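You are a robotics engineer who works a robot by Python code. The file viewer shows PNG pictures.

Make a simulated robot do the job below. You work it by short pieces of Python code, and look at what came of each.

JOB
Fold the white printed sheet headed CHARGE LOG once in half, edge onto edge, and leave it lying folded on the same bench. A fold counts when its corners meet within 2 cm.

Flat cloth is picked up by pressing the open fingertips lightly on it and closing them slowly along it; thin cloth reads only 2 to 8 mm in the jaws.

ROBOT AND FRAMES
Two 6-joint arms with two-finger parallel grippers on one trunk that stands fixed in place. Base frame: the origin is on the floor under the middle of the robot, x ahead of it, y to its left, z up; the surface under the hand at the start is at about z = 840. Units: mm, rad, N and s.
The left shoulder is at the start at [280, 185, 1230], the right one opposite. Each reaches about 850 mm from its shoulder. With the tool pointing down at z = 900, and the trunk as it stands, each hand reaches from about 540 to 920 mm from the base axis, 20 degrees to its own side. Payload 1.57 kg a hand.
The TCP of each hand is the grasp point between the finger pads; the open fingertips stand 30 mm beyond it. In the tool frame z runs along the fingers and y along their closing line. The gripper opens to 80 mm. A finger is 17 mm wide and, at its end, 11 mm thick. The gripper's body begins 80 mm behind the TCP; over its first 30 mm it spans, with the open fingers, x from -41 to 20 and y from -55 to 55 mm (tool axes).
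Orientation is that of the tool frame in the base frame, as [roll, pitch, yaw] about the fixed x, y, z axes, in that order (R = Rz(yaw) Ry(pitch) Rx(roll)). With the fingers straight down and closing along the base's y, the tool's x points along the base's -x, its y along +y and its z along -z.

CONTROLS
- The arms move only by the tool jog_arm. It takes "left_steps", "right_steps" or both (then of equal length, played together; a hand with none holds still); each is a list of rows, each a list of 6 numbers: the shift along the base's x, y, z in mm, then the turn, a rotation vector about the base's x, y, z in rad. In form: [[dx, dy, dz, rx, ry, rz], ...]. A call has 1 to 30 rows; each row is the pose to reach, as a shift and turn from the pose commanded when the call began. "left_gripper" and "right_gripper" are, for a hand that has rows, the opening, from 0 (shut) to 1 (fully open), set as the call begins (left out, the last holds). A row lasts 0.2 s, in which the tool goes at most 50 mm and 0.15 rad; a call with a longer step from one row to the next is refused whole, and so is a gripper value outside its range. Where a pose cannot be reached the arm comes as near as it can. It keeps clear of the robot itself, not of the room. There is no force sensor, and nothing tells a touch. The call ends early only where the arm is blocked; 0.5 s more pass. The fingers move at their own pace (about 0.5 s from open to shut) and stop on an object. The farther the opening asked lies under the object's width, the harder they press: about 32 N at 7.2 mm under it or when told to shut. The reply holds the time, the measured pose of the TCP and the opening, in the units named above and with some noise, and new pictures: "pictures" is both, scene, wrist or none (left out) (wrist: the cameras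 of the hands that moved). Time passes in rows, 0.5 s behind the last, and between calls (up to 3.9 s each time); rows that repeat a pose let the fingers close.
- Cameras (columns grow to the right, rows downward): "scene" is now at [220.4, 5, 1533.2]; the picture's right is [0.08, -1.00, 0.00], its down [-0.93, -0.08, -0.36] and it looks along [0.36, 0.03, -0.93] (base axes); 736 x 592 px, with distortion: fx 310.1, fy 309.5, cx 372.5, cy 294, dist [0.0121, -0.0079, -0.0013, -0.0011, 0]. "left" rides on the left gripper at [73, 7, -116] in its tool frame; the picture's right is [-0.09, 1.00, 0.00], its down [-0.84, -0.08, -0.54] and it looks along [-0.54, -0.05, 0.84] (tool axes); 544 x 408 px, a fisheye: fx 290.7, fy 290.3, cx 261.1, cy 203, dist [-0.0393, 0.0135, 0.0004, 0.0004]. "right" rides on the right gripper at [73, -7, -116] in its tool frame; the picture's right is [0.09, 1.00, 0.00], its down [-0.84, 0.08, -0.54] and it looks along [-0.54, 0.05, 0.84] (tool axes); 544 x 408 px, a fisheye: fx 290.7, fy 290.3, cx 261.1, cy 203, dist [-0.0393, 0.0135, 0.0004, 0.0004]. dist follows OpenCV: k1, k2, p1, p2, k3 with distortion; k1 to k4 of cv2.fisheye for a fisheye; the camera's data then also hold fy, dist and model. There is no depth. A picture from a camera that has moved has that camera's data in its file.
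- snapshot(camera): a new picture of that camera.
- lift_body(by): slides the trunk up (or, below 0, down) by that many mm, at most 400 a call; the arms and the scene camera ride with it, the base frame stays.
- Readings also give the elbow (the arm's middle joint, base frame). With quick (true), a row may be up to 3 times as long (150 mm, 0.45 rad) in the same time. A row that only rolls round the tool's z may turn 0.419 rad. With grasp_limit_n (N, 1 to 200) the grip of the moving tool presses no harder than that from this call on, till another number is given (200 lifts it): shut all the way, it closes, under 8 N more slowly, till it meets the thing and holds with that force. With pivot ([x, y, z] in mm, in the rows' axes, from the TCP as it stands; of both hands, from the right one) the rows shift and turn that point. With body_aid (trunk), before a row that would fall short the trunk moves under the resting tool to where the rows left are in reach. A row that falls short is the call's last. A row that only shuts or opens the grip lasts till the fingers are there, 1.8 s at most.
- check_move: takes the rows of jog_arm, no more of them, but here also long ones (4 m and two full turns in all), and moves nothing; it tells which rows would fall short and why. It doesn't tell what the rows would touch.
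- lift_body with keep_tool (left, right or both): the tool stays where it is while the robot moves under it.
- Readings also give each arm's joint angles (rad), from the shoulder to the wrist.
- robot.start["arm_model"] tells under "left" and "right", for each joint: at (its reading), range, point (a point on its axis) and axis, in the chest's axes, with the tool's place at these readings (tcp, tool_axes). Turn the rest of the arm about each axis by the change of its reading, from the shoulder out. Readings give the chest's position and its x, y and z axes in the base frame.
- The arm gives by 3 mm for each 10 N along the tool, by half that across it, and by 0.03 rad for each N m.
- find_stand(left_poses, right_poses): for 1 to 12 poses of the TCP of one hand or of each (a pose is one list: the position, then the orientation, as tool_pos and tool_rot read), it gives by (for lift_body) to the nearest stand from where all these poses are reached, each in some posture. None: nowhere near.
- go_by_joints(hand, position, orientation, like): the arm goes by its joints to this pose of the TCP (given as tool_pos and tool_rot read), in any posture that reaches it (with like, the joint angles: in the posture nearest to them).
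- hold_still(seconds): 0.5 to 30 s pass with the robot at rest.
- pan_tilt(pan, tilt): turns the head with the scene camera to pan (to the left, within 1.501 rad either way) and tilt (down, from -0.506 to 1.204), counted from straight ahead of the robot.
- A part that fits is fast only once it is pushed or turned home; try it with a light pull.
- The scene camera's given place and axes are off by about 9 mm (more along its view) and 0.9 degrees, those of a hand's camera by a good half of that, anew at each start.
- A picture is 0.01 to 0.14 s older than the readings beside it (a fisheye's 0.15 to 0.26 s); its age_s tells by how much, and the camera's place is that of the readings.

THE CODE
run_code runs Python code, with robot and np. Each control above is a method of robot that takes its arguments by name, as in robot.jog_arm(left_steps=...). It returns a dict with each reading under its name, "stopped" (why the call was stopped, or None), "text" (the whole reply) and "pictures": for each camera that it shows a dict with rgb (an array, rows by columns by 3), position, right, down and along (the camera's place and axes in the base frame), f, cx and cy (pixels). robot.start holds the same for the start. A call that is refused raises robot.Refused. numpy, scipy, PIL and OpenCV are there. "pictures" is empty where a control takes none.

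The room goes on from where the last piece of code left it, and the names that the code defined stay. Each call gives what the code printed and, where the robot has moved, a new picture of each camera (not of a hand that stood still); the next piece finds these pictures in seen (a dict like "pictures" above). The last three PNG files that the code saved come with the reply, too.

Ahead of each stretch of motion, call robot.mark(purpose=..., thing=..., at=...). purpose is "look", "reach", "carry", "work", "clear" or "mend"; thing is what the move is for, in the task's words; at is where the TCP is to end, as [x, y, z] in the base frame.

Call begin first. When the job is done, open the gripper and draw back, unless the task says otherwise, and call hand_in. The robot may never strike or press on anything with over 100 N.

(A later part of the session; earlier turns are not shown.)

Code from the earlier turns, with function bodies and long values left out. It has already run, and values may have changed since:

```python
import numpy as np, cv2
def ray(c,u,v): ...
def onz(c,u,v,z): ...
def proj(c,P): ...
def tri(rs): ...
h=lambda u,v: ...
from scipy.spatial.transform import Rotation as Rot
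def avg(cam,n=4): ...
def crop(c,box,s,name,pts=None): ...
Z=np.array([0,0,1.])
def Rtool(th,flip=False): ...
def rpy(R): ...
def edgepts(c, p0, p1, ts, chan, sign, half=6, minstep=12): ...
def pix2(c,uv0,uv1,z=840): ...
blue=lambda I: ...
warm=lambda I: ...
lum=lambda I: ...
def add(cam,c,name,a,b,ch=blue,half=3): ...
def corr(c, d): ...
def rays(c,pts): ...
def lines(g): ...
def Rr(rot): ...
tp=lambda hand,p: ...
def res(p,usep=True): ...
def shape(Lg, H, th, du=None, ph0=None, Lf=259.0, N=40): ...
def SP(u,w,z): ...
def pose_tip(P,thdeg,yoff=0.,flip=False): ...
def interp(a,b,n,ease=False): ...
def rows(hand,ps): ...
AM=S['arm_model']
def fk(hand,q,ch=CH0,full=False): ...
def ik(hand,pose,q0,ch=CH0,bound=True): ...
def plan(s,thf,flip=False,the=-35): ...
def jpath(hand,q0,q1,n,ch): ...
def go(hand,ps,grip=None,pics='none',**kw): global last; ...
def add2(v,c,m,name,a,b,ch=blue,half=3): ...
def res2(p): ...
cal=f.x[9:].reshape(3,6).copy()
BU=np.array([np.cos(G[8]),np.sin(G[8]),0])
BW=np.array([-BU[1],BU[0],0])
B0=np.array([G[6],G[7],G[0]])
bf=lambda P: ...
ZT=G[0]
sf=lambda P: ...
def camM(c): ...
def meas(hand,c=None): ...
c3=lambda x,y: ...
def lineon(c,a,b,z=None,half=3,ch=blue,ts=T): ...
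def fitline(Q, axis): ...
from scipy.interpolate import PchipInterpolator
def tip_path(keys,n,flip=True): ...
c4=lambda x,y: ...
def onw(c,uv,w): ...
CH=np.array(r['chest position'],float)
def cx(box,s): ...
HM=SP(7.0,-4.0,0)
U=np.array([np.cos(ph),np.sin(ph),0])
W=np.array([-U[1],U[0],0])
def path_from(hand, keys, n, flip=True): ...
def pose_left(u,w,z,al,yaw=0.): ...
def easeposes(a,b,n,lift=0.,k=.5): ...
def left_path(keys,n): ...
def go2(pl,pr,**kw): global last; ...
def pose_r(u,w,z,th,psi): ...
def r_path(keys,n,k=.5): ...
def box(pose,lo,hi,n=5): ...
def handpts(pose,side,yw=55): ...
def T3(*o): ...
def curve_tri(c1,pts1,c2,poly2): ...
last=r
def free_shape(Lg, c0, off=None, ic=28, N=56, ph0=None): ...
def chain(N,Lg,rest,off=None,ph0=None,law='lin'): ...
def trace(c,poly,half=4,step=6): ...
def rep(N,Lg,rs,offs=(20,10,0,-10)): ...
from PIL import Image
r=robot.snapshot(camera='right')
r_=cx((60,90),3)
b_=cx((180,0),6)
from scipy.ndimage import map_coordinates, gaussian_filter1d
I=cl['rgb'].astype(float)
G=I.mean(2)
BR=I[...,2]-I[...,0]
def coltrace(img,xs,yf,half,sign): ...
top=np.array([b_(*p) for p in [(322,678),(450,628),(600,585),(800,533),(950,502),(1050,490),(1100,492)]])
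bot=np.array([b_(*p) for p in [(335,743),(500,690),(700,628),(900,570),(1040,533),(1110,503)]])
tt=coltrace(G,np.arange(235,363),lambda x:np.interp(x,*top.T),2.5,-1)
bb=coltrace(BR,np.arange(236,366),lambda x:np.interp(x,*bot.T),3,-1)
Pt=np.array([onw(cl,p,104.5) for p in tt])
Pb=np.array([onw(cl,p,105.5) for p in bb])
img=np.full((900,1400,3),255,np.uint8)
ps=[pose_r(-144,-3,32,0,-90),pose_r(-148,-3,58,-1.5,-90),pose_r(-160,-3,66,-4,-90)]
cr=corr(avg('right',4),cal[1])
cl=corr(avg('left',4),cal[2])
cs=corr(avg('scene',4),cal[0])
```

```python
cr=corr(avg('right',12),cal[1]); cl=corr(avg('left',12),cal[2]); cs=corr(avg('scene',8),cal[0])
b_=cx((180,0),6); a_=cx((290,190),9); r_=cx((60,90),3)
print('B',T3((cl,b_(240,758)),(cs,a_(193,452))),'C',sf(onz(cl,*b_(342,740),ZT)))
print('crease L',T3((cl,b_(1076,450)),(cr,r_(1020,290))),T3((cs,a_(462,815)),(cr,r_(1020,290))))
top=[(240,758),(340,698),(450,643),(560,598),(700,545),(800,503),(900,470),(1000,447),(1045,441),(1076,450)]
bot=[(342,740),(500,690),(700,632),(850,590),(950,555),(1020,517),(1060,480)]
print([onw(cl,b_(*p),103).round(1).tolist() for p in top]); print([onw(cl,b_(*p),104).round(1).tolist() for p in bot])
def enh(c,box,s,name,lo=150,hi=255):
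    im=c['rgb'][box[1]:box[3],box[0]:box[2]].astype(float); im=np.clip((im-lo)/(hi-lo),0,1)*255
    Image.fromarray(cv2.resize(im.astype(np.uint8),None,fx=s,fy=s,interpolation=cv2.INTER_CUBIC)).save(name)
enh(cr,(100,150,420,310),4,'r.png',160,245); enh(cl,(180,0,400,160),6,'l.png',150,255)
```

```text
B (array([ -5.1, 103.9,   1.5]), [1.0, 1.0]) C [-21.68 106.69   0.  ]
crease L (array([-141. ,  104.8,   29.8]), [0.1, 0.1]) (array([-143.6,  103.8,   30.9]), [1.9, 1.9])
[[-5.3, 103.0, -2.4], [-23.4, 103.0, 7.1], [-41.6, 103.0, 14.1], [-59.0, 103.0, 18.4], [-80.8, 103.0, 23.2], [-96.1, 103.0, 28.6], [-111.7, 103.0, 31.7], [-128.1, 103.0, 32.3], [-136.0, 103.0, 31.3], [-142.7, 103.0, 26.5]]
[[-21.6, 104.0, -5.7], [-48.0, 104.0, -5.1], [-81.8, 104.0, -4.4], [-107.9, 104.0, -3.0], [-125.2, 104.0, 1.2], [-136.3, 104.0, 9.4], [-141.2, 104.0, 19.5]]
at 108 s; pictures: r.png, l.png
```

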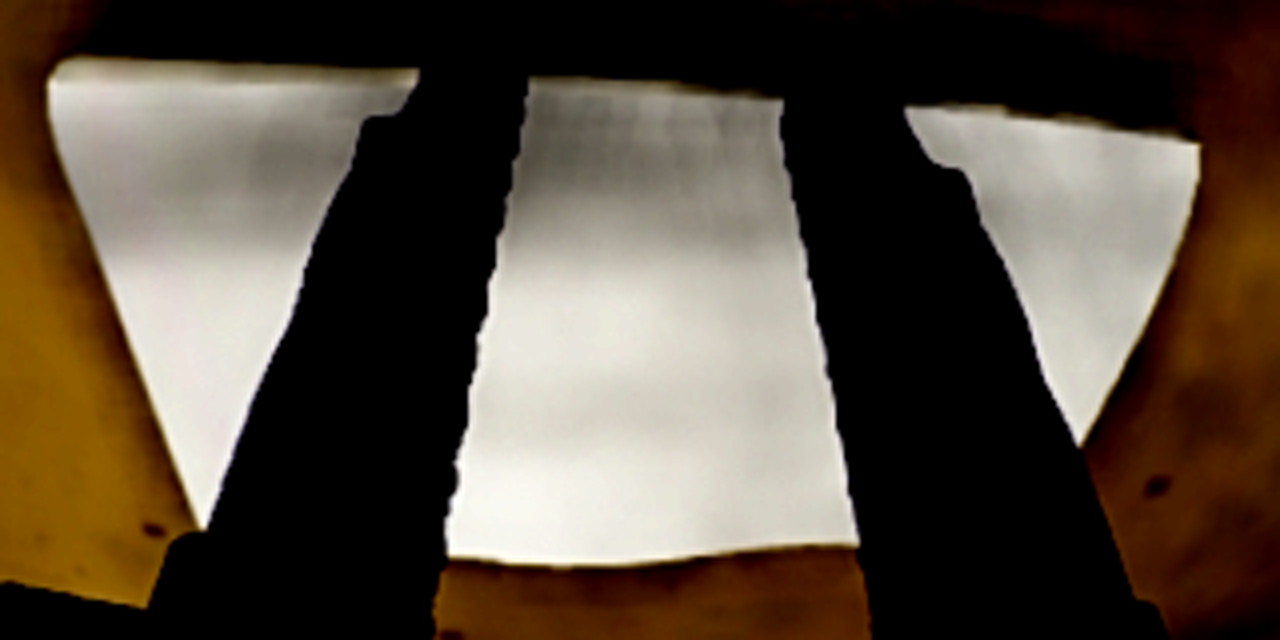

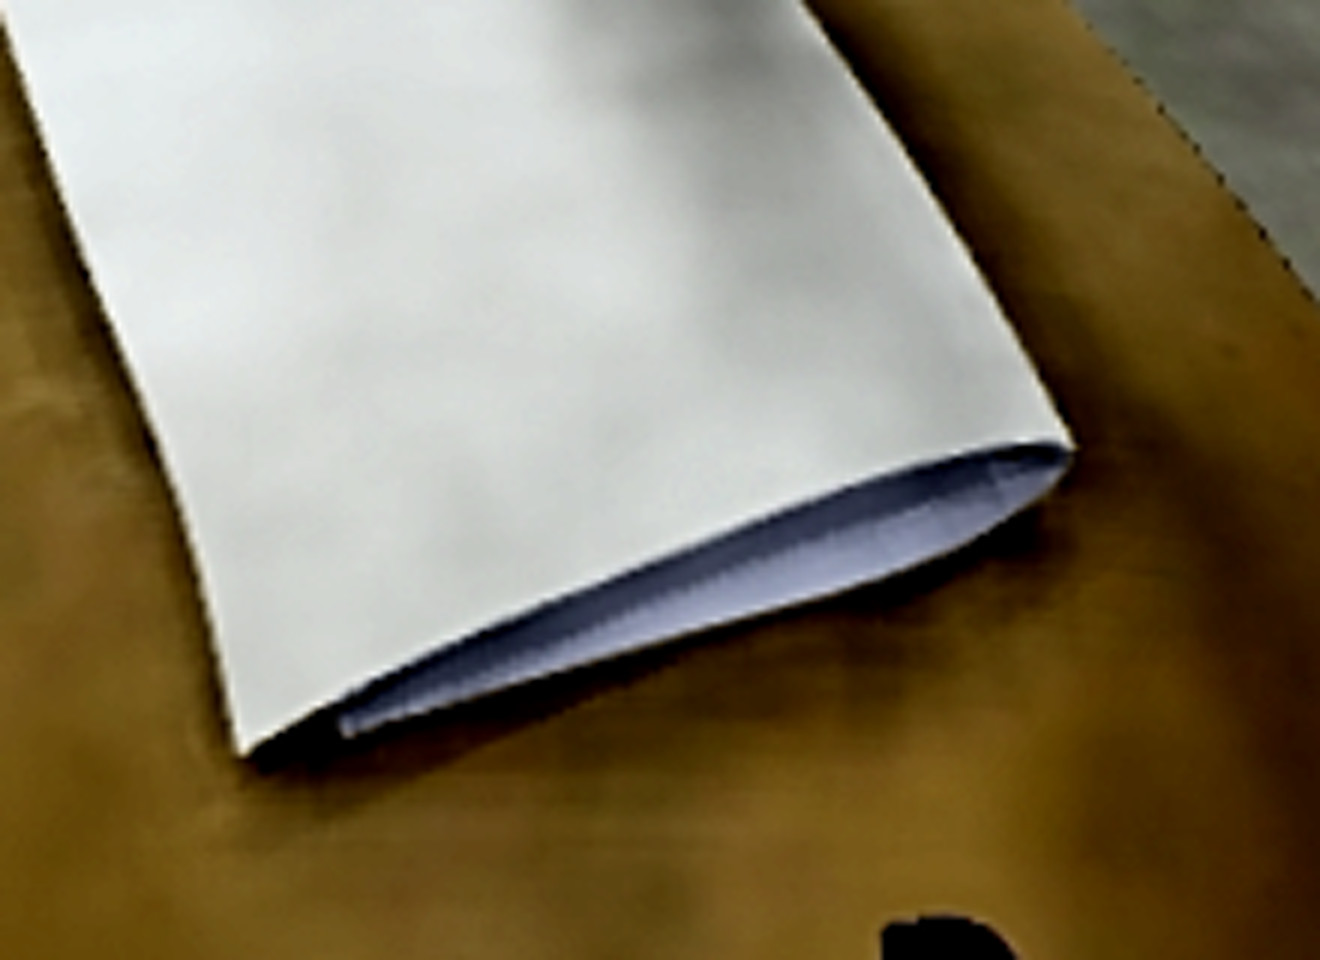

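```python
from scipy.optimize import least_squares
def ntrace(img,poly,half,sign,step=1.):
    poly=np.array(poly,float); d=np.r_[0,np.cumsum(np.linalg.norm(np.diff(poly,axis=0),axis=1))]; F=PchipInterpolator(d,poly); out=[]
    for t in np.arange(2,d[-1]-1.5,step):
        p=F(t); e=F(t,1); e/=np.linalg.norm(e); n=np.array([-e[1],e[0]]); s=np.arange(-half,half,.05)
        xy=p+s[:,None]*n; v=map_coordinates(img,[xy[:,1],xy[:,0]],order=3); g=sign*np.gradient(gaussian_filter1d(v,10)); out.append(xy[g.argmax()])
    return np.array(out)
I=cl['rgb'].astype(float)
tt=ntrace(I.mean(2),[b_(*p) for p in top],2,-1); bb=ntrace(I[...,2],[b_(*p) for p in bot+[(1076,450)]],2,-1)
def CR(P,m=24):
    Q=np.vstack([2*P[0]-P[1],P,2*P[-1]-P[-2]]); t=np.linspace(0,1,m,endpoint=False)[:,None]; o=[]
    for i in range(len(P)-1):
        a,b,c,d=Q[i:i+4]; o.append(.5*(2*b+(c-a)*t+(2*a-5*b+4*c-d)*t**2+(3*b-a-3*c+d)*t**3))
    return np.vstack(o+[P[-1:]])
def segd(pts,C):
    A=C[:-1]; D=C[1:]-A; t=np.clip(((pts[:,None]-A)*D).sum(2)/(D*D).sum(1),0,1); e=pts[:,None]-A-t[...,None]*D; n=np.linalg.norm(e,axis=2); k=n.argmin(1); i=np.arange(len(pts))
    return n[i,k]*np.sign(e[i,k,0]*D[k,1]-e[i,k,1]*D[k,0])
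for N in (6,8,10,12,14):
    ds=279.4/N; n=N//2
    def ctl(x):
        cu,cz,w0,wb,wt=x[:5]; pb=x[5:5+n]; pt=x[5+n:]
        Bm=np.c_[cu+np.cumsum(np.cos(pb))*ds,w0+(wb-w0)*np.arange(1,n+1)/n,cz+np.cumsum(np.sin(pb))*ds]
        Tp=np.c_[cu+np.cumsum(np.cos(pt))*ds,w0+(wt-w0)*np.arange(1,n+1)/n,cz+np.cumsum(np.sin(pt))*ds]
        return np.vstack([Bm[::-1],[[cu,w0,cz]],Tp])
    def res(x):
        P=ctl(x); C=CR(P); C[:,2]=np.maximum(C[:,2],0); X=proj(cl,HM+C[:,:1]*U+C[:,1:2]*W+C[:,2:]*Z); h_=len(X)//2
        return np.r_[segd(bb,X[:h_+4]),segd(tt,X[h_-4:]),(X[0]-b_(342,740)),(X[-1]-b_(240,758)),(x[2]-104.8)*2,P[0,2]*2,(P[-1,2]-1.5)]
    x0=np.r_[-141,28,104.8,106.7,104,-.9,-.1,np.zeros(n-2),.1,np.full(n-1,-.3)]
    r=least_squares(res,x0,loss='soft_l1',f_scale=.3); P=ctl(r.x); ph=np.degrees(np.r_[r.x[5:5+n][::-1]+np.pi,r.x[5+n:]])
    print(N,'cost %.2f rms %.3f'%(r.cost,np.sqrt(np.mean(r.fun**2))),'turn',(-np.diff(ph)).round()); print(P[:,[0,2]].round(1).tolist())
crop(cl,(210,60,370,135),8,'l.png',np.vstack([tt,bb]))
```

```text
6 cost 13.86 rms 0.421 turn [  5.  53. 130.  14.   5.]
[[-21.6, -0.0], [-68.0, -4.5], [-114.6, -5.2], [-143.1, 31.6], [-96.6, 30.2], [-51.7, 17.8], [-8.0, 1.8]]
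8 cost 6.50 rms 0.293 turn [-15.  37.  35. 118.  22.  -1.   9.]
[[-21.6, -0.0], [-56.5, -1.1], [-90.0, -11.2], [-122.7, 0.8], [-142.4, 29.7], [-107.7, 33.4], [-74.0, 24.2], [-40.2, 15.6], [-8.1, 1.9]]
10 cost 3.31 rms 0.195 turn [-22.  48.  -9.  45. 110.  23.   2.   1.   9.]
[[-21.7, 0.0], [-49.6, -1.0], [-75.1, -12.4], [-100.6, -1.0], [-127.6, 6.2], [-141.5, 30.4], [-114.0, 35.0], [-86.8, 28.6], [-59.8, 21.3], [-33.0, 13.5], [-7.6, 1.7]]
12 cost 2.66 rms 0.173 turn [-25.  53. -25.  19.  44. 103.  22.   6.  -3.   5.   7.]
[[-21.7, 0.0], [-44.9, -0.7], [-65.8, -11.0], [-86.5, -0.3], [-109.8, 0.8], [-131.4, 9.4], [-141.1, 30.6], [-118.3, 35.4], [-95.4, 31.4], [-73.1, 24.8], [-50.5, 19.2], [-28.4, 11.7], [-7.4, 1.6]]
14 cost 2.42 rms 0.160 turn [-27.  57. -27.   4.  24.  40.  97.  21.   9.  -1.  -1.   6.   5.]
[[-21.6, 0.0], [-41.6, -0.3], [-59.2, -9.8], [-76.7, -0.2], [-96.7, 0.4], [-116.5, 2.2], [-133.9, 12.2], [-140.8, 30.9], [-121.4, 35.6], [-101.6, 33.1], [-82.4, 27.6], [-63.2, 22.4], [-43.8, 17.4], [-25.2, 10.4], [-7.2, 1.6]]
at 108 s; pictures: l.png
```

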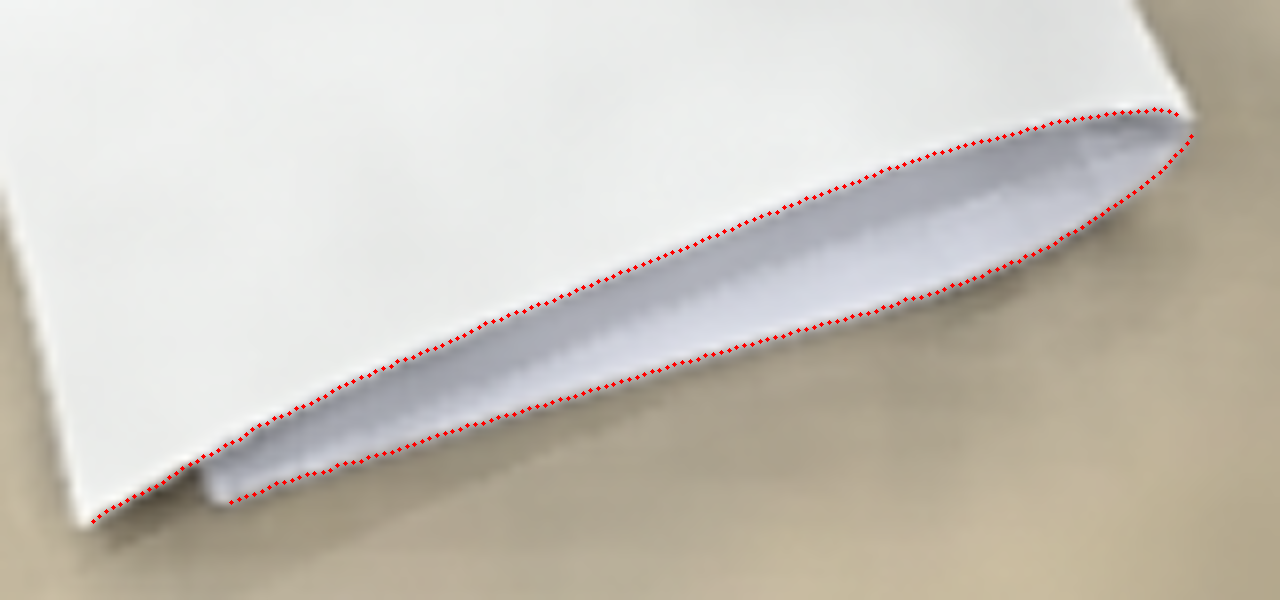

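```python
e_=cx((100,150),4)
for nm,p,zs in [('creaseR',(52,82),(30,35,40)),('crease',(250,82),(30,35,40)),('crease',(410,88),(30,35,40)),('crease',(540,85),(30,35)),('creaseL',(1198,145),(30,)),('far',(455,558),(1,4)),('far',(590,568),(1,4,8)),('far',(850,545),(1,)),('side',(205,528),(5,10))]:
    print(nm,[sf(onz(cr,*e_(*p),ZT+z)).round(1).tolist() for z in zs])
print('B0',sf(B0) if len(B0)==3 else B0,BU,BW,np.arctan2(BU[1],BU[0])-np.arctan2(U[1],U[0]))
def bf(P):
    d=np.array(P)-np.r_[B0[:2],ZT]; return np.array([d@BU,d@BW,d[2]])
# bench edge as the right camera sees it now
I=cr['rgb'].astype(float)
ed=ntrace(I[...,0],[(30,96),(100,77),(190,62),(272,57),(380,62),(460,77),(535,101)],3,1,step=30)
print(np.array([bf(onz(cr,*p,ZT)) for p in ed]).round(1).tolist())
crop(cr,(0,30,544,130),2.5,'r.png',ed) if False else None
print(CH)
for k in last:
    if k not in('pictures','text'): print(k,last[k])
print([ (j['range']) for j in robot.start['arm_model']['right']['joints']] if 'joints' in robot.start['arm_model']['right'] else robot.start['arm_model']['right'].keys())
```

```text
creaseR [[-134.6, -116.5, 30.0], [-136.8, -113.7, 35.0], [-139.1, -110.9, 40.0]]
crease [[-136.9, -74.9, 30.0], [-139.1, -73.2, 35.0], [-141.3, -71.6, 40.0]]
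crease [[-137.8, -45.0, 30.0], [-139.9, -44.2, 35.0], [-142.1, -43.3, 40.0]]
crease [[-140.2, -22.1, 30.0], [-142.3, -21.8, 35.0]]
creaseL [[-141.5, 104.2, 30.0]]
far [[8.5, -40.1, 1.0], [5.3, -39.7, 4.0]]
far [[8.0, -4.0, 1.0], [4.8, -4.1, 4.0], [0.6, -4.2, 8.0]]
far [[-5.6, 64.0, 1.0]]
side [[4.4, -108.6, 5.0], [-0.9, -106.3, 10.0]]
B0 [-194.02 -238.91    0.  ] [0.71 0.7  0.  ] [-0.7   0.71  0.  ] 0.11163615118082504
[[-0.5, 15.9, 0.0], [-0.6, 55.1, 0.0], [-0.6, 88.4, 0.0], [-0.4, 117.5, 0.0], [-0.8, 143.7, 0.0], [-0.5, 168.0, 0.0], [-0.6, 190.7, 0.0], [-0.5, 212.7, 0.0], [-0.6, 234.3, 0.0], [-0.7, 256.1, 0.0], [-0.4, 278.5, 0.0], [-0.7, 302.1, 0.0], [-0.5, 327.3, 0.0], [-0.6, 355.0, 0.0], [-0.5, 386.4, 0.0], [-0.4, 422.8, 0.0], [-0.4, 466.5, 0.0], [-0.3, 521.1, 0.0]]
[ 279.8    0.  1204.3]
stopped None
time 106.8
left_tool_pos [520.7, 245.1, 954.6]
left_tool_rot [3.141, -0.714, -1.115]
left_opening 80.2
left_joint angles [0.827, 0.766, 0.0, 2.471, 1.304, 0.686, -0.138]
left_elbow [449.3, 372.1, 1417.1]
right_tool_pos [540.8, 2.8, 936.6]
right_tool_rot [-3.14, -0.071, -2.473]
right_opening 35.6
right_joint angles [-0.627, 0.688, 0.0, 2.22, -0.016, 0.304, -0.026]
right_elbow [471.0, -48.6, 1436.1]
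right joints allow a turn about the tool's z of [2.967, -2.967]
trunk travel left (down, up) [-800.0, 190.0]
chest position [279.8, -0.2, 1206.5]
chest axes [[1.0, 0.0, -0.0001], [0.0, 1.0, -0.0001], [0.0001, 0.0001, 1.0]]
head pan, tilt [0.084, 1.201]
dict_keys(['at', 'range', 'point', 'axis', 'slides', 'tcp', 'tool_axes'])
at 108 s; pictures: none, as the robot has not moved
```

```python
AL=np.arctan2(BU[1],BU[0])-np.arctan2(U[1],U[0])
def BP(x,y,z): return np.r_[B0[:2],ZT]+BU*(x-.5)+BW*y+Z*z
def pose_b(x,y,z,th,g=32.):
    # (x,y,z): pad-side tip corner of the inner finger, bench frame; closing line across the edge
    R=Rot.from_rotvec(-BW*np.radians(th)).as_matrix()@Rot.from_rotvec(Z*AL).as_matrix()@pose_r(0,0,0,0,0)[1]
    e=BU*np.cos(np.radians(th))+Z*np.sin(np.radians(th))
    return (BP(x,y,z)-e*g/2-R@np.array([0,0,30.]),R)
print(pose_r(0,0,0,0,0)[1].T@U, bf(SP(-128.5+16,-30,0)))
q=np.array(last['right_joint angles']); CH=np.array(last['chest position'])
path=r_path([(-160,-3,66,-4,-90),(-125,-22,56,-1,-25),(-109.5,-30,39,0,0)],13,.3)+[pose_r(-117,-30,30,0,0),pose_r(-128.5,-30,2,0,0)]+[pose_b(x,205,2,0) for x in (70,40,20,8)]+[pose_b(8,205,2,t) for t in (3,6,10,15,20,27,34,42)]
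for p in path:
    q,e=ik('right',p,q,CH); print(q.round(2),round(e,2))
print(np.array(AM['right']['range']))
print(robot.check_move(right_steps=rows('right',path))['text'])
```

```text
[ 0. -1.  0.] [104.29 198.52   0.  ]
[-0.62  0.69  0.    2.21 -0.01  0.3  -0.14] 0.0
[-0.61  0.7   0.    2.2  -0.01  0.3  -0.26] 0.0
[-0.61  0.7   0.    2.2  -0.01  0.3  -0.39] 0.0
[-0.6   0.71  0.    2.19 -0.01  0.3  -0.53] 0.0
[-0.6   0.71  0.    2.17 -0.01  0.29 -0.67] 0.0
[-0.59  0.72  0.    2.16 -0.01  0.29 -0.82] 0.0
[-0.58  0.73  0.    2.15 -0.01  0.29 -0.97] 0.0
[-0.58  0.74  0.    2.14 -0.01  0.29 -1.11] 0.0
[-0.57  0.75  0.    2.12 -0.01  0.29 -1.25] 0.0
[-0.57  0.76  0.    2.11 -0.    0.28 -1.38] 0.0
[-0.56  0.78  0.    2.09 -0.    0.28 -1.49] 0.0
[-0.56  0.8   0.    2.08 -0.    0.27 -1.6 ] 0.0
[-0.56  0.81  0.    2.07  0.    0.26 -1.69] 0.0
[-0.55  0.83  0.    2.09  0.    0.22 -1.69] 0.0
[-0.55  0.9   0.    2.1   0.    0.13 -1.69] 0.0
[-0.54  0.88  0.    2.23  0.    0.03 -1.81] 0.0
[-0.51  0.87  0.    2.34 -0.   -0.07 -1.84] 0.0
[-0.49  0.87  0.    2.4   0.   -0.13 -1.86] 0.0
[-0.48  0.87  0.    2.44  0.   -0.17 -1.87] 0.0
[-0.46  0.88  0.    2.48 -0.06 -0.27 -1.83] 0.0
[-0.45  0.89  0.    2.52 -0.09 -0.37 -1.82] 0.0
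[-0.42  0.92  0.    2.57 -0.13 -0.51 -1.82] 0.12
[-0.38  0.96  0.    2.57 -0.19 -0.6  -1.81] 11.13
[-0.32  1.01  0.    2.57 -0.25 -0.7  -1.82] 20.84
[-0.21  1.12  0.    2.57 -0.37 -0.9  -1.88] 30.91
[-0.06  1.27  0.    2.57 -0.49 -1.16 -2.02] 33.93
[ 0.1   1.46  0.    2.57 -0.62 -1.43 -2.21] 26.32
[[-1.95  1.95]
 [-0.31  2.71]
 [ 0.    0.  ]
 [ 0.03  2.57]
 [-2.86  2.86]
 [-2.01  2.01]
 [-3.    3.  ]]
right hand would fall short: row 23, 24, 25, 26, 27 (row 23: joint 3 at its end (1 is at the shoulder); short by 5.0 mm and 0.087 rad; the last pose is in reach with the trunk moved by 50.0 mm; with body_aid the robot looks for a place from which the rows are in reach)
at 108 s; pictures: scene
```

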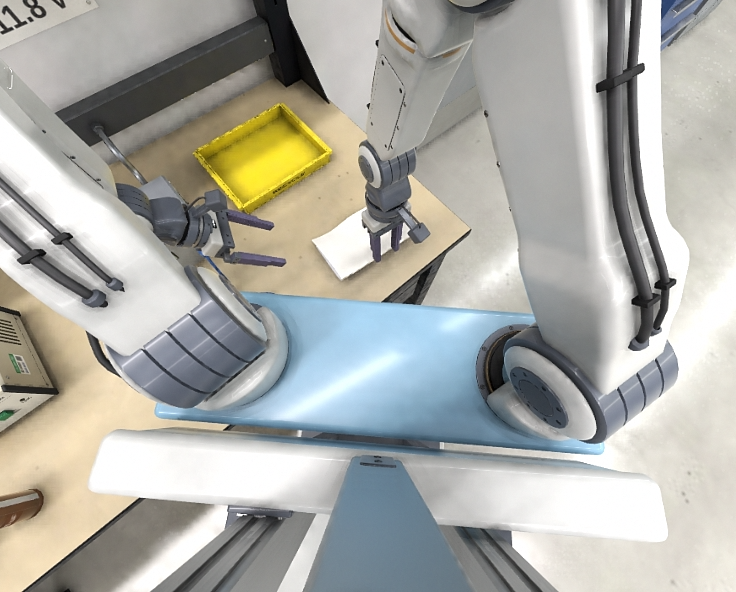

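```python
q=np.array(last['right_joint angles'])
for p in path[12:]:
    q,e=ik('right',p,q,CH+[0,0,65]); print(q.round(2),round(e,2))
robot.mark(purpose='mend',thing='springy fold of the CHARGE LOG sheet',at=[float(x) for x in pose_r(-109.5,-30,44,0,0)[0]])
r=robot.lift_body(by=65,keep_tool='both'); last=r; print(r['text'])
```

```text
[-0.56  1.    0.    1.99  0.    0.14 -1.69] 0.0
[-0.55  1.03  0.    2.01  0.    0.11 -1.69] 0.0
[-0.55  1.1   0.    2.01  0.    0.03 -1.69] 0.0
[-0.54  1.09  0.    2.13 -0.   -0.08 -1.81] 0.0
[-0.51  1.09  0.    2.23  0.   -0.18 -1.84] 0.0
[-0.49  1.1   0.    2.29  0.   -0.25 -1.86] 0.0
[-0.48  1.11  0.    2.33  0.   -0.29 -1.87] 0.0
[-0.46  1.12  0.    2.36 -0.04 -0.39 -1.85] 0.0
[-0.45  1.14  0.    2.4  -0.07 -0.49 -1.84] 0.0
[-0.42  1.17  0.    2.44 -0.1  -0.63 -1.84] 0.0
[-0.38  1.22  0.    2.48 -0.14 -0.8  -1.86] 0.0
[-0.34  1.28  0.    2.5  -0.18 -0.97 -1.89] 0.0
[-0.26  1.38  0.    2.52 -0.25 -1.19 -1.95] 0.0
[-0.16  1.49  0.    2.51 -0.34 -1.37 -2.04] 0.0
[-0.02  1.61  0.    2.47 -0.48 -1.53 -2.16] 0.0
time: 109.3
left_tool_pos: [521.6, 243.7, 953.7]
left_tool_rot: [3.139, -0.714, -1.115]
left_opening: 80.2
left_joint angles: [0.827, 1.007, 0.0, 2.377, 1.485, 0.66, -0.37]
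left_elbow: [481.3, 403.7, 1411.9]
right_tool_pos: [541.2, 2.7, 936.1]
right_tool_rot: [-3.138, -0.073, -2.473]
right_opening: 35.6
right_joint angles: [-0.627, 0.892, 0.0, 2.164, -0.031, 0.159, -0.012]
right_elbow: [504.4, -21.9, 1443.8]
trunk travel left (down, up): [-865.0, 125.0]
chest position: [279.8, -0.2, 1267.4]
chest axes: [[1.0, 0.0, 0.0], [0.0, 1.0, -0.0001], [0.0, 0.0001, 1.0]]
head pan, tilt: [0.084, 1.199]
at 109 s; pictures: scene
```

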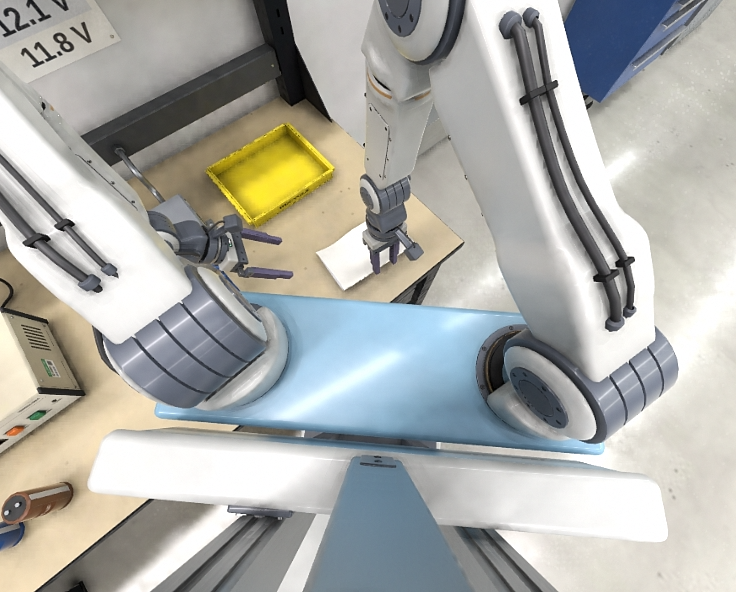

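```python
CH=np.array(last['chest position'])
ps=r_path([(-160,-3,66,-4,-90),(-128,-20,60,-1.3,-30),(-109.5,-30,48,0,0)],13,.3)
robot.mark(purpose='mend',thing='springy fold of the CHARGE LOG sheet',at=[float(x) for x in ps[-1][0]])
print(robot.check_move(right_steps=rows('right',ps))['text'])
go('right',ps,grip=0.4)
robot.snapshot(camera='right')
cr=corr(avg('right',6),cal[1]); cl=corr(avg('left',3),cal[2])
crop(cr,(0,0,544,408),2.5,'r.png'); crop(cl,(180,0,400,160),6,'l.png')
```

```text
every row is in reach
stopped None t 112.4 pos [596.4  10.6 918.2] err [-0.25 -1.12 -0.69] roterr [ 4.58 -0.95  2.22] open 31.7 q [-0.55  0.97  0.    2.01  0.03  0.16 -1.72]
at 112 s; pictures: scene, right, r.png, l.png
```

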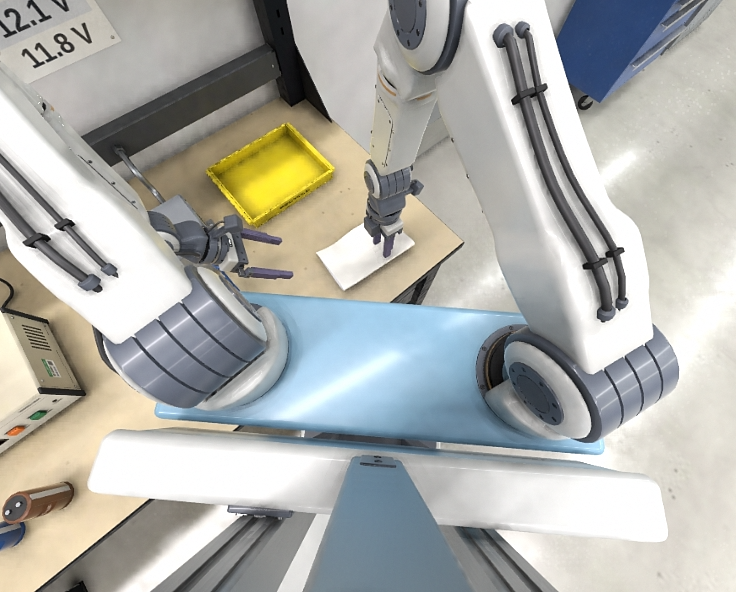

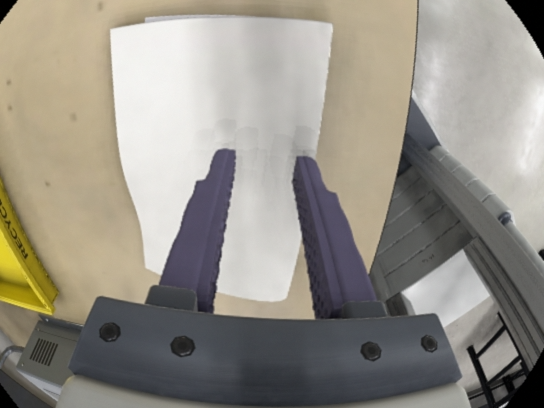

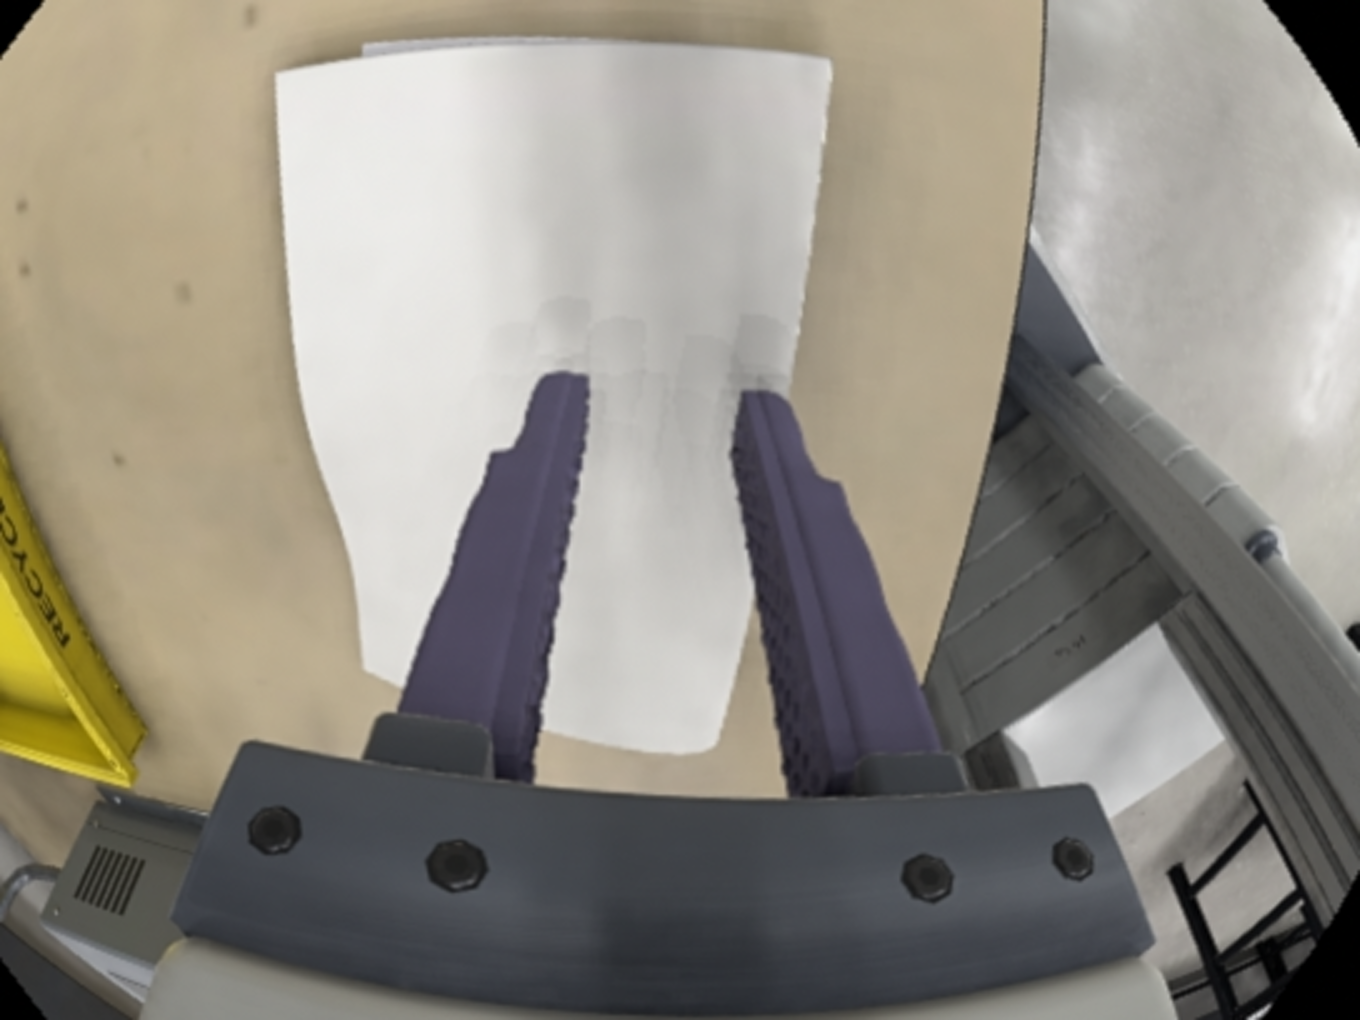

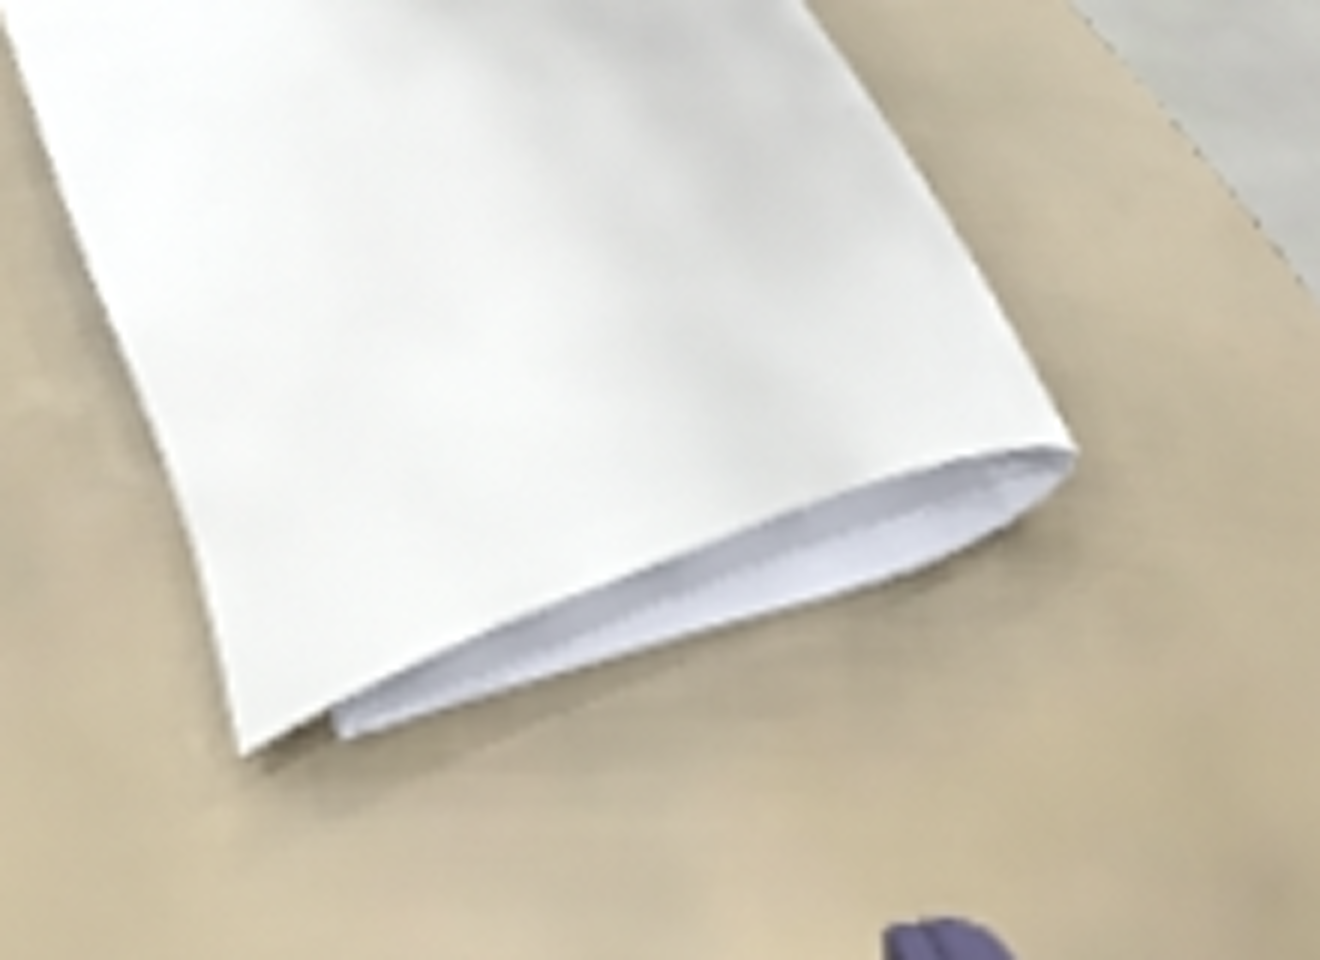

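```python
cr=corr(avg('right',12),cal[1]); r_=cx((0,0),2.5)
print('A',[sf(onz(cr,*r_(277,73),ZT+z)).round(1) for z in (0,4,8)],'D',sf(onz(cr,*r_(364,44),ZT)).round(1))
print('B',sf(onz(cr,*r_(365,668),ZT+2)).round(1))
I=cr['rgb'].astype(float)
ed=ntrace(I[...,2],[r_(832,62),r_(815,220),r_(793,385)],3,1,step=1)
Pc=np.array([sf(onz(cr,*p,ZT+33)) for p in ed]); k=np.polyfit(Pc[:,1],Pc[:,0],1); print(k)
print(np.c_[Pc[:,1],Pc[:,0]-np.polyval(k,Pc[:,1])][::3].round(2).tolist())
crop(cr,(290,10,350,170),6,'r.png')
```

```text
A [array([   5. , -106.6,    0. ]), array([   2.8, -106.5,    4. ]), array([   0.6, -106.3,    8. ])] D [ -21.9 -112.5    0. ]
B [ -4.7 113.3   2. ]
[  -0.04 -141.28]
[[-111.34, 0.23], [-109.62, -0.17], [-107.87, -0.18], [-106.1, -0.06], [-104.35, -0.01], [-102.6, -0.03], [-100.83, 0.24], [-99.11, -0.02], [-97.39, -0.26], [-95.64, -0.11], [-93.91, -0.32], [-92.11, 0.4], [-90.39, 0.18], [-88.65, 0.06], [-86.9, 0.18], [-85.18, -0.2], [-83.41, 0.06], [-81.67, -0.1], [-79.91, 0.11], [-78.15, 0.18], [-76.4, -0.04], [-74.64, -0.09], [-72.86, 0.12], [-71.08, 0.19], [-69.31, -0.06], [-67.53, -0.32], [-65.73, 0.02], [-63.94, -0.24], [-62.13, 0.06], [-60.31, 0.22], [-58.49, 0.11], [-56.67, -0.23], [-54.82, 0.1], [-52.98, -0.19], [-51.12, 0.12], [-49.25, -0.14], [-47.37, -0.22], [-45.47, 0.0], [-43.57, 0.1], [-41.65, 0.11], [-39.72, 0.0], [-37.78, 0.16], [-35.81, -0.2]]
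at 112 s; pictures: r.png
```

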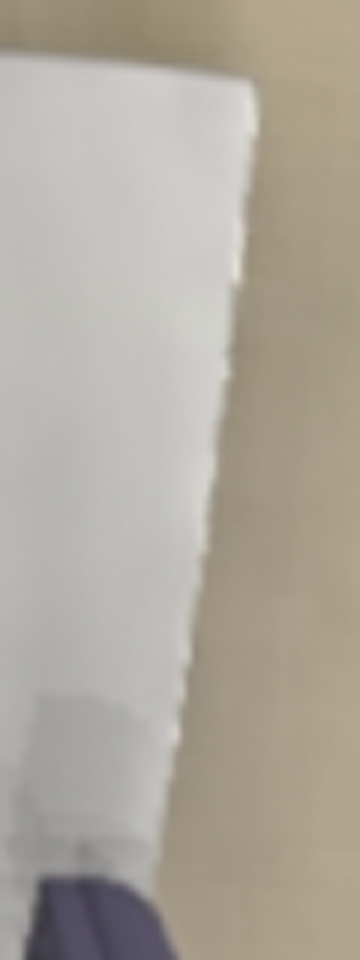

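```python
ps=[pose_r(u,-30,z,0,0) for u,z in [(-109,41),(-110.5,35),(-116,28),(-121.5,20),(-126,12),(-128.5,6),(-129.5,2.5)]]
robot.mark(purpose='work',thing='fold of the CHARGE LOG sheet',at=[float(x) for x in ps[-1][0]])
print(robot.check_move(right_steps=rows('right',ps))['text'])
go('right',ps)
robot.snapshot(camera='right')
cr=corr(avg('right',6),cal[1]); cl=corr(avg('left',3),cal[2])
crop(cr,(0,0,544,408),2.5,'r.png'); crop(cl,(180,0,400,160),6,'l.png'); print(sf(np.array(last['right_tool_pos'])))
```

```text
every row is in reach
stopped None t 114.3 pos [579.3   0.  872.8] err [-1.68  0.71 -0.59] roterr [ 4.58 -0.95  1.22] open 31.7 q [-0.55  1.09  0.    2.02  0.12  0.03 -1.81]
[-130.37  -28.4    31.91]
at 115 s; pictures: scene, right, r.png, l.png
```

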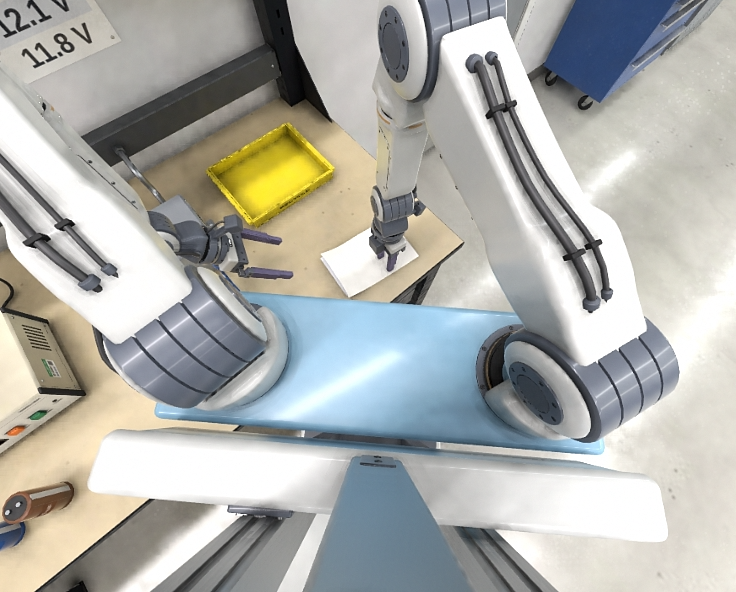

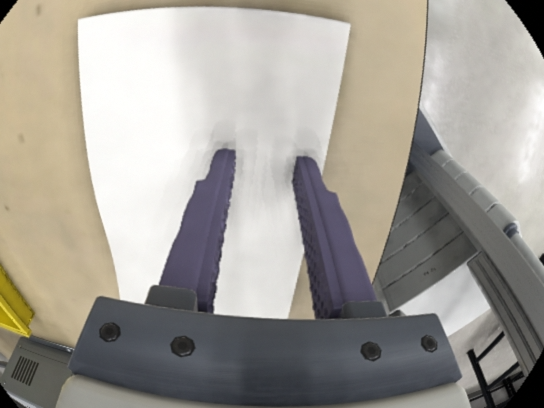

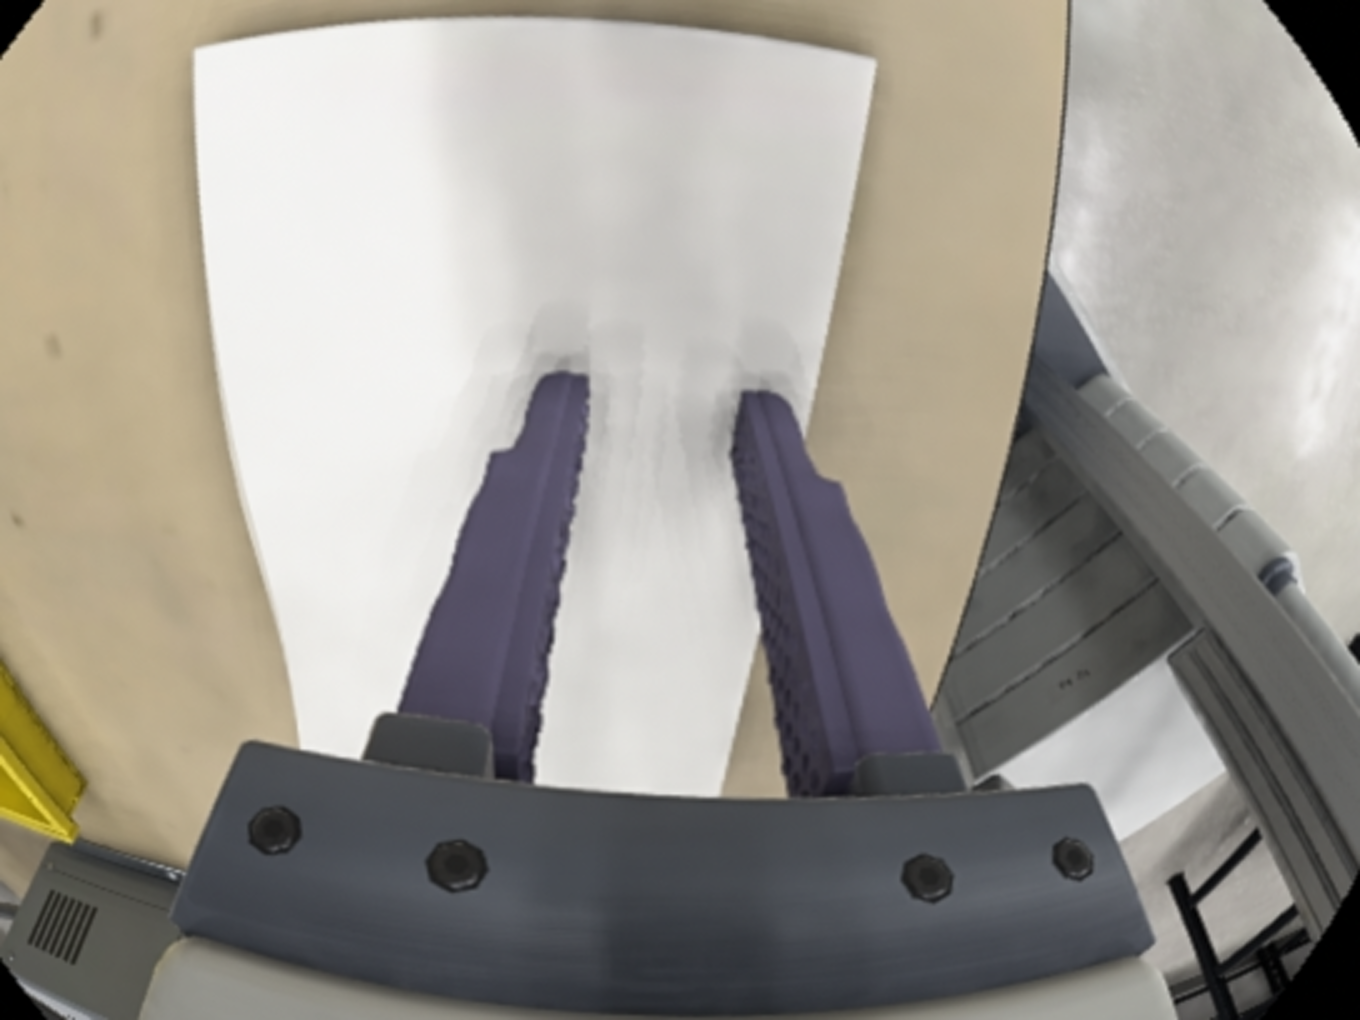

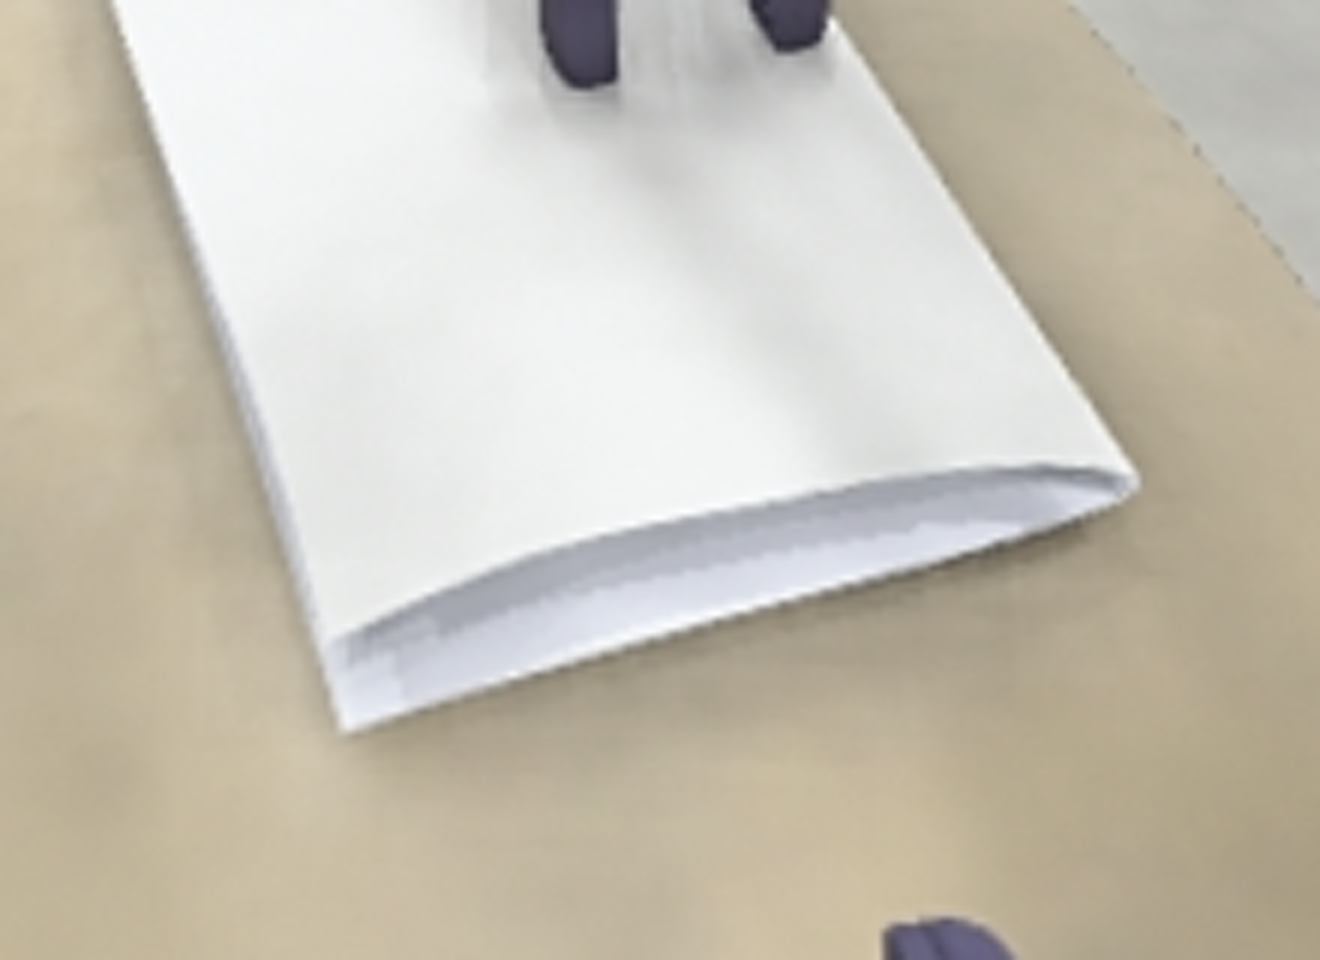

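```python
cl=corr(avg('left',16),cal[2]); cs=corr(avg('scene',6),cal[0])
I=cl['rgb'].astype(float)
top=[(330,642),(440,592),(560,549),(700,517),(850,487),(940,471),(1045,465),(1100,470),(1140,482)]
bot=[(345,735),(600,657),(850,585),(1000,542),(1090,512),(1140,484)]
tt=ntrace(I.mean(2),[b_(*p) for p in top],2,-1); bb=ntrace(I[...,2],[b_(*p) for p in bot],2,-1)
Pt=np.array([onw(cl,p,103) for p in tt]); Pb=np.array([onw(cl,p,105.5) for p in bb])
img=np.full((900,1400,3),255,np.uint8)
for u in range(-160,-10,10): cv2.line(img,(int(50+(u+165)*8.5),0),(int(50+(u+165)*8.5),900),(200,200,200),1); cv2.putText(img,str(u),(int(35+(u+165)*8.5),890),0,.5,(0,0,0))
for z in range(0,41,5): cv2.line(img,(0,800-z*20),(1400,800-z*20),(200,200,200),1)
for P,col in ((Pt,(255,0,0)),(Pb,(0,0,255))):
    for u,w,z in P: cv2.circle(img,(int(50+(u+165)*8.5),int(800-z*20)),3,col,-1)
Image.fromarray(img).save('prof.png')
crop(cl,(300,55,380,105),16,'l.png')
I=cr['rgb'].astype(float)
for seg in ([r_(877,62),r_(850,220),r_(812,410)],[r_(757,640),r_(722,790)]):
    ed=ntrace(I[...,2],seg,3,1,step=14); print([sf(onz(cr,*p,ZT+2)).round(1).tolist() for p in ed])
print('C',sf(onz(cl,*b_(345,735),ZT)), 'crease L',onw(cl,b_(1140,482),104.5))
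```

```text
[[-163.1, -111.2, 2.0], [-162.9, -103.7, 2.0], [-162.8, -96.2, 2.0], [-162.7, -88.7, 2.0], [-162.6, -81.3, 2.0], [-162.5, -73.7, 2.0], [-162.6, -66.1, 2.0], [-162.5, -58.4, 2.0], [-162.4, -50.4, 2.0], [-162.3, -42.3, 2.0]]
[[-162.8, 38.2, 2.0], [-163.0, 52.1, 2.0], [-163.2, 67.5, 2.0], [-163.9, 84.9, 2.0], [-164.3, 104.3, 2.0]]
C [-21.56 104.77   0.  ] crease L [-154.91  104.5    16.5 ]
at 115 s; pictures: prof.png, l.png
```

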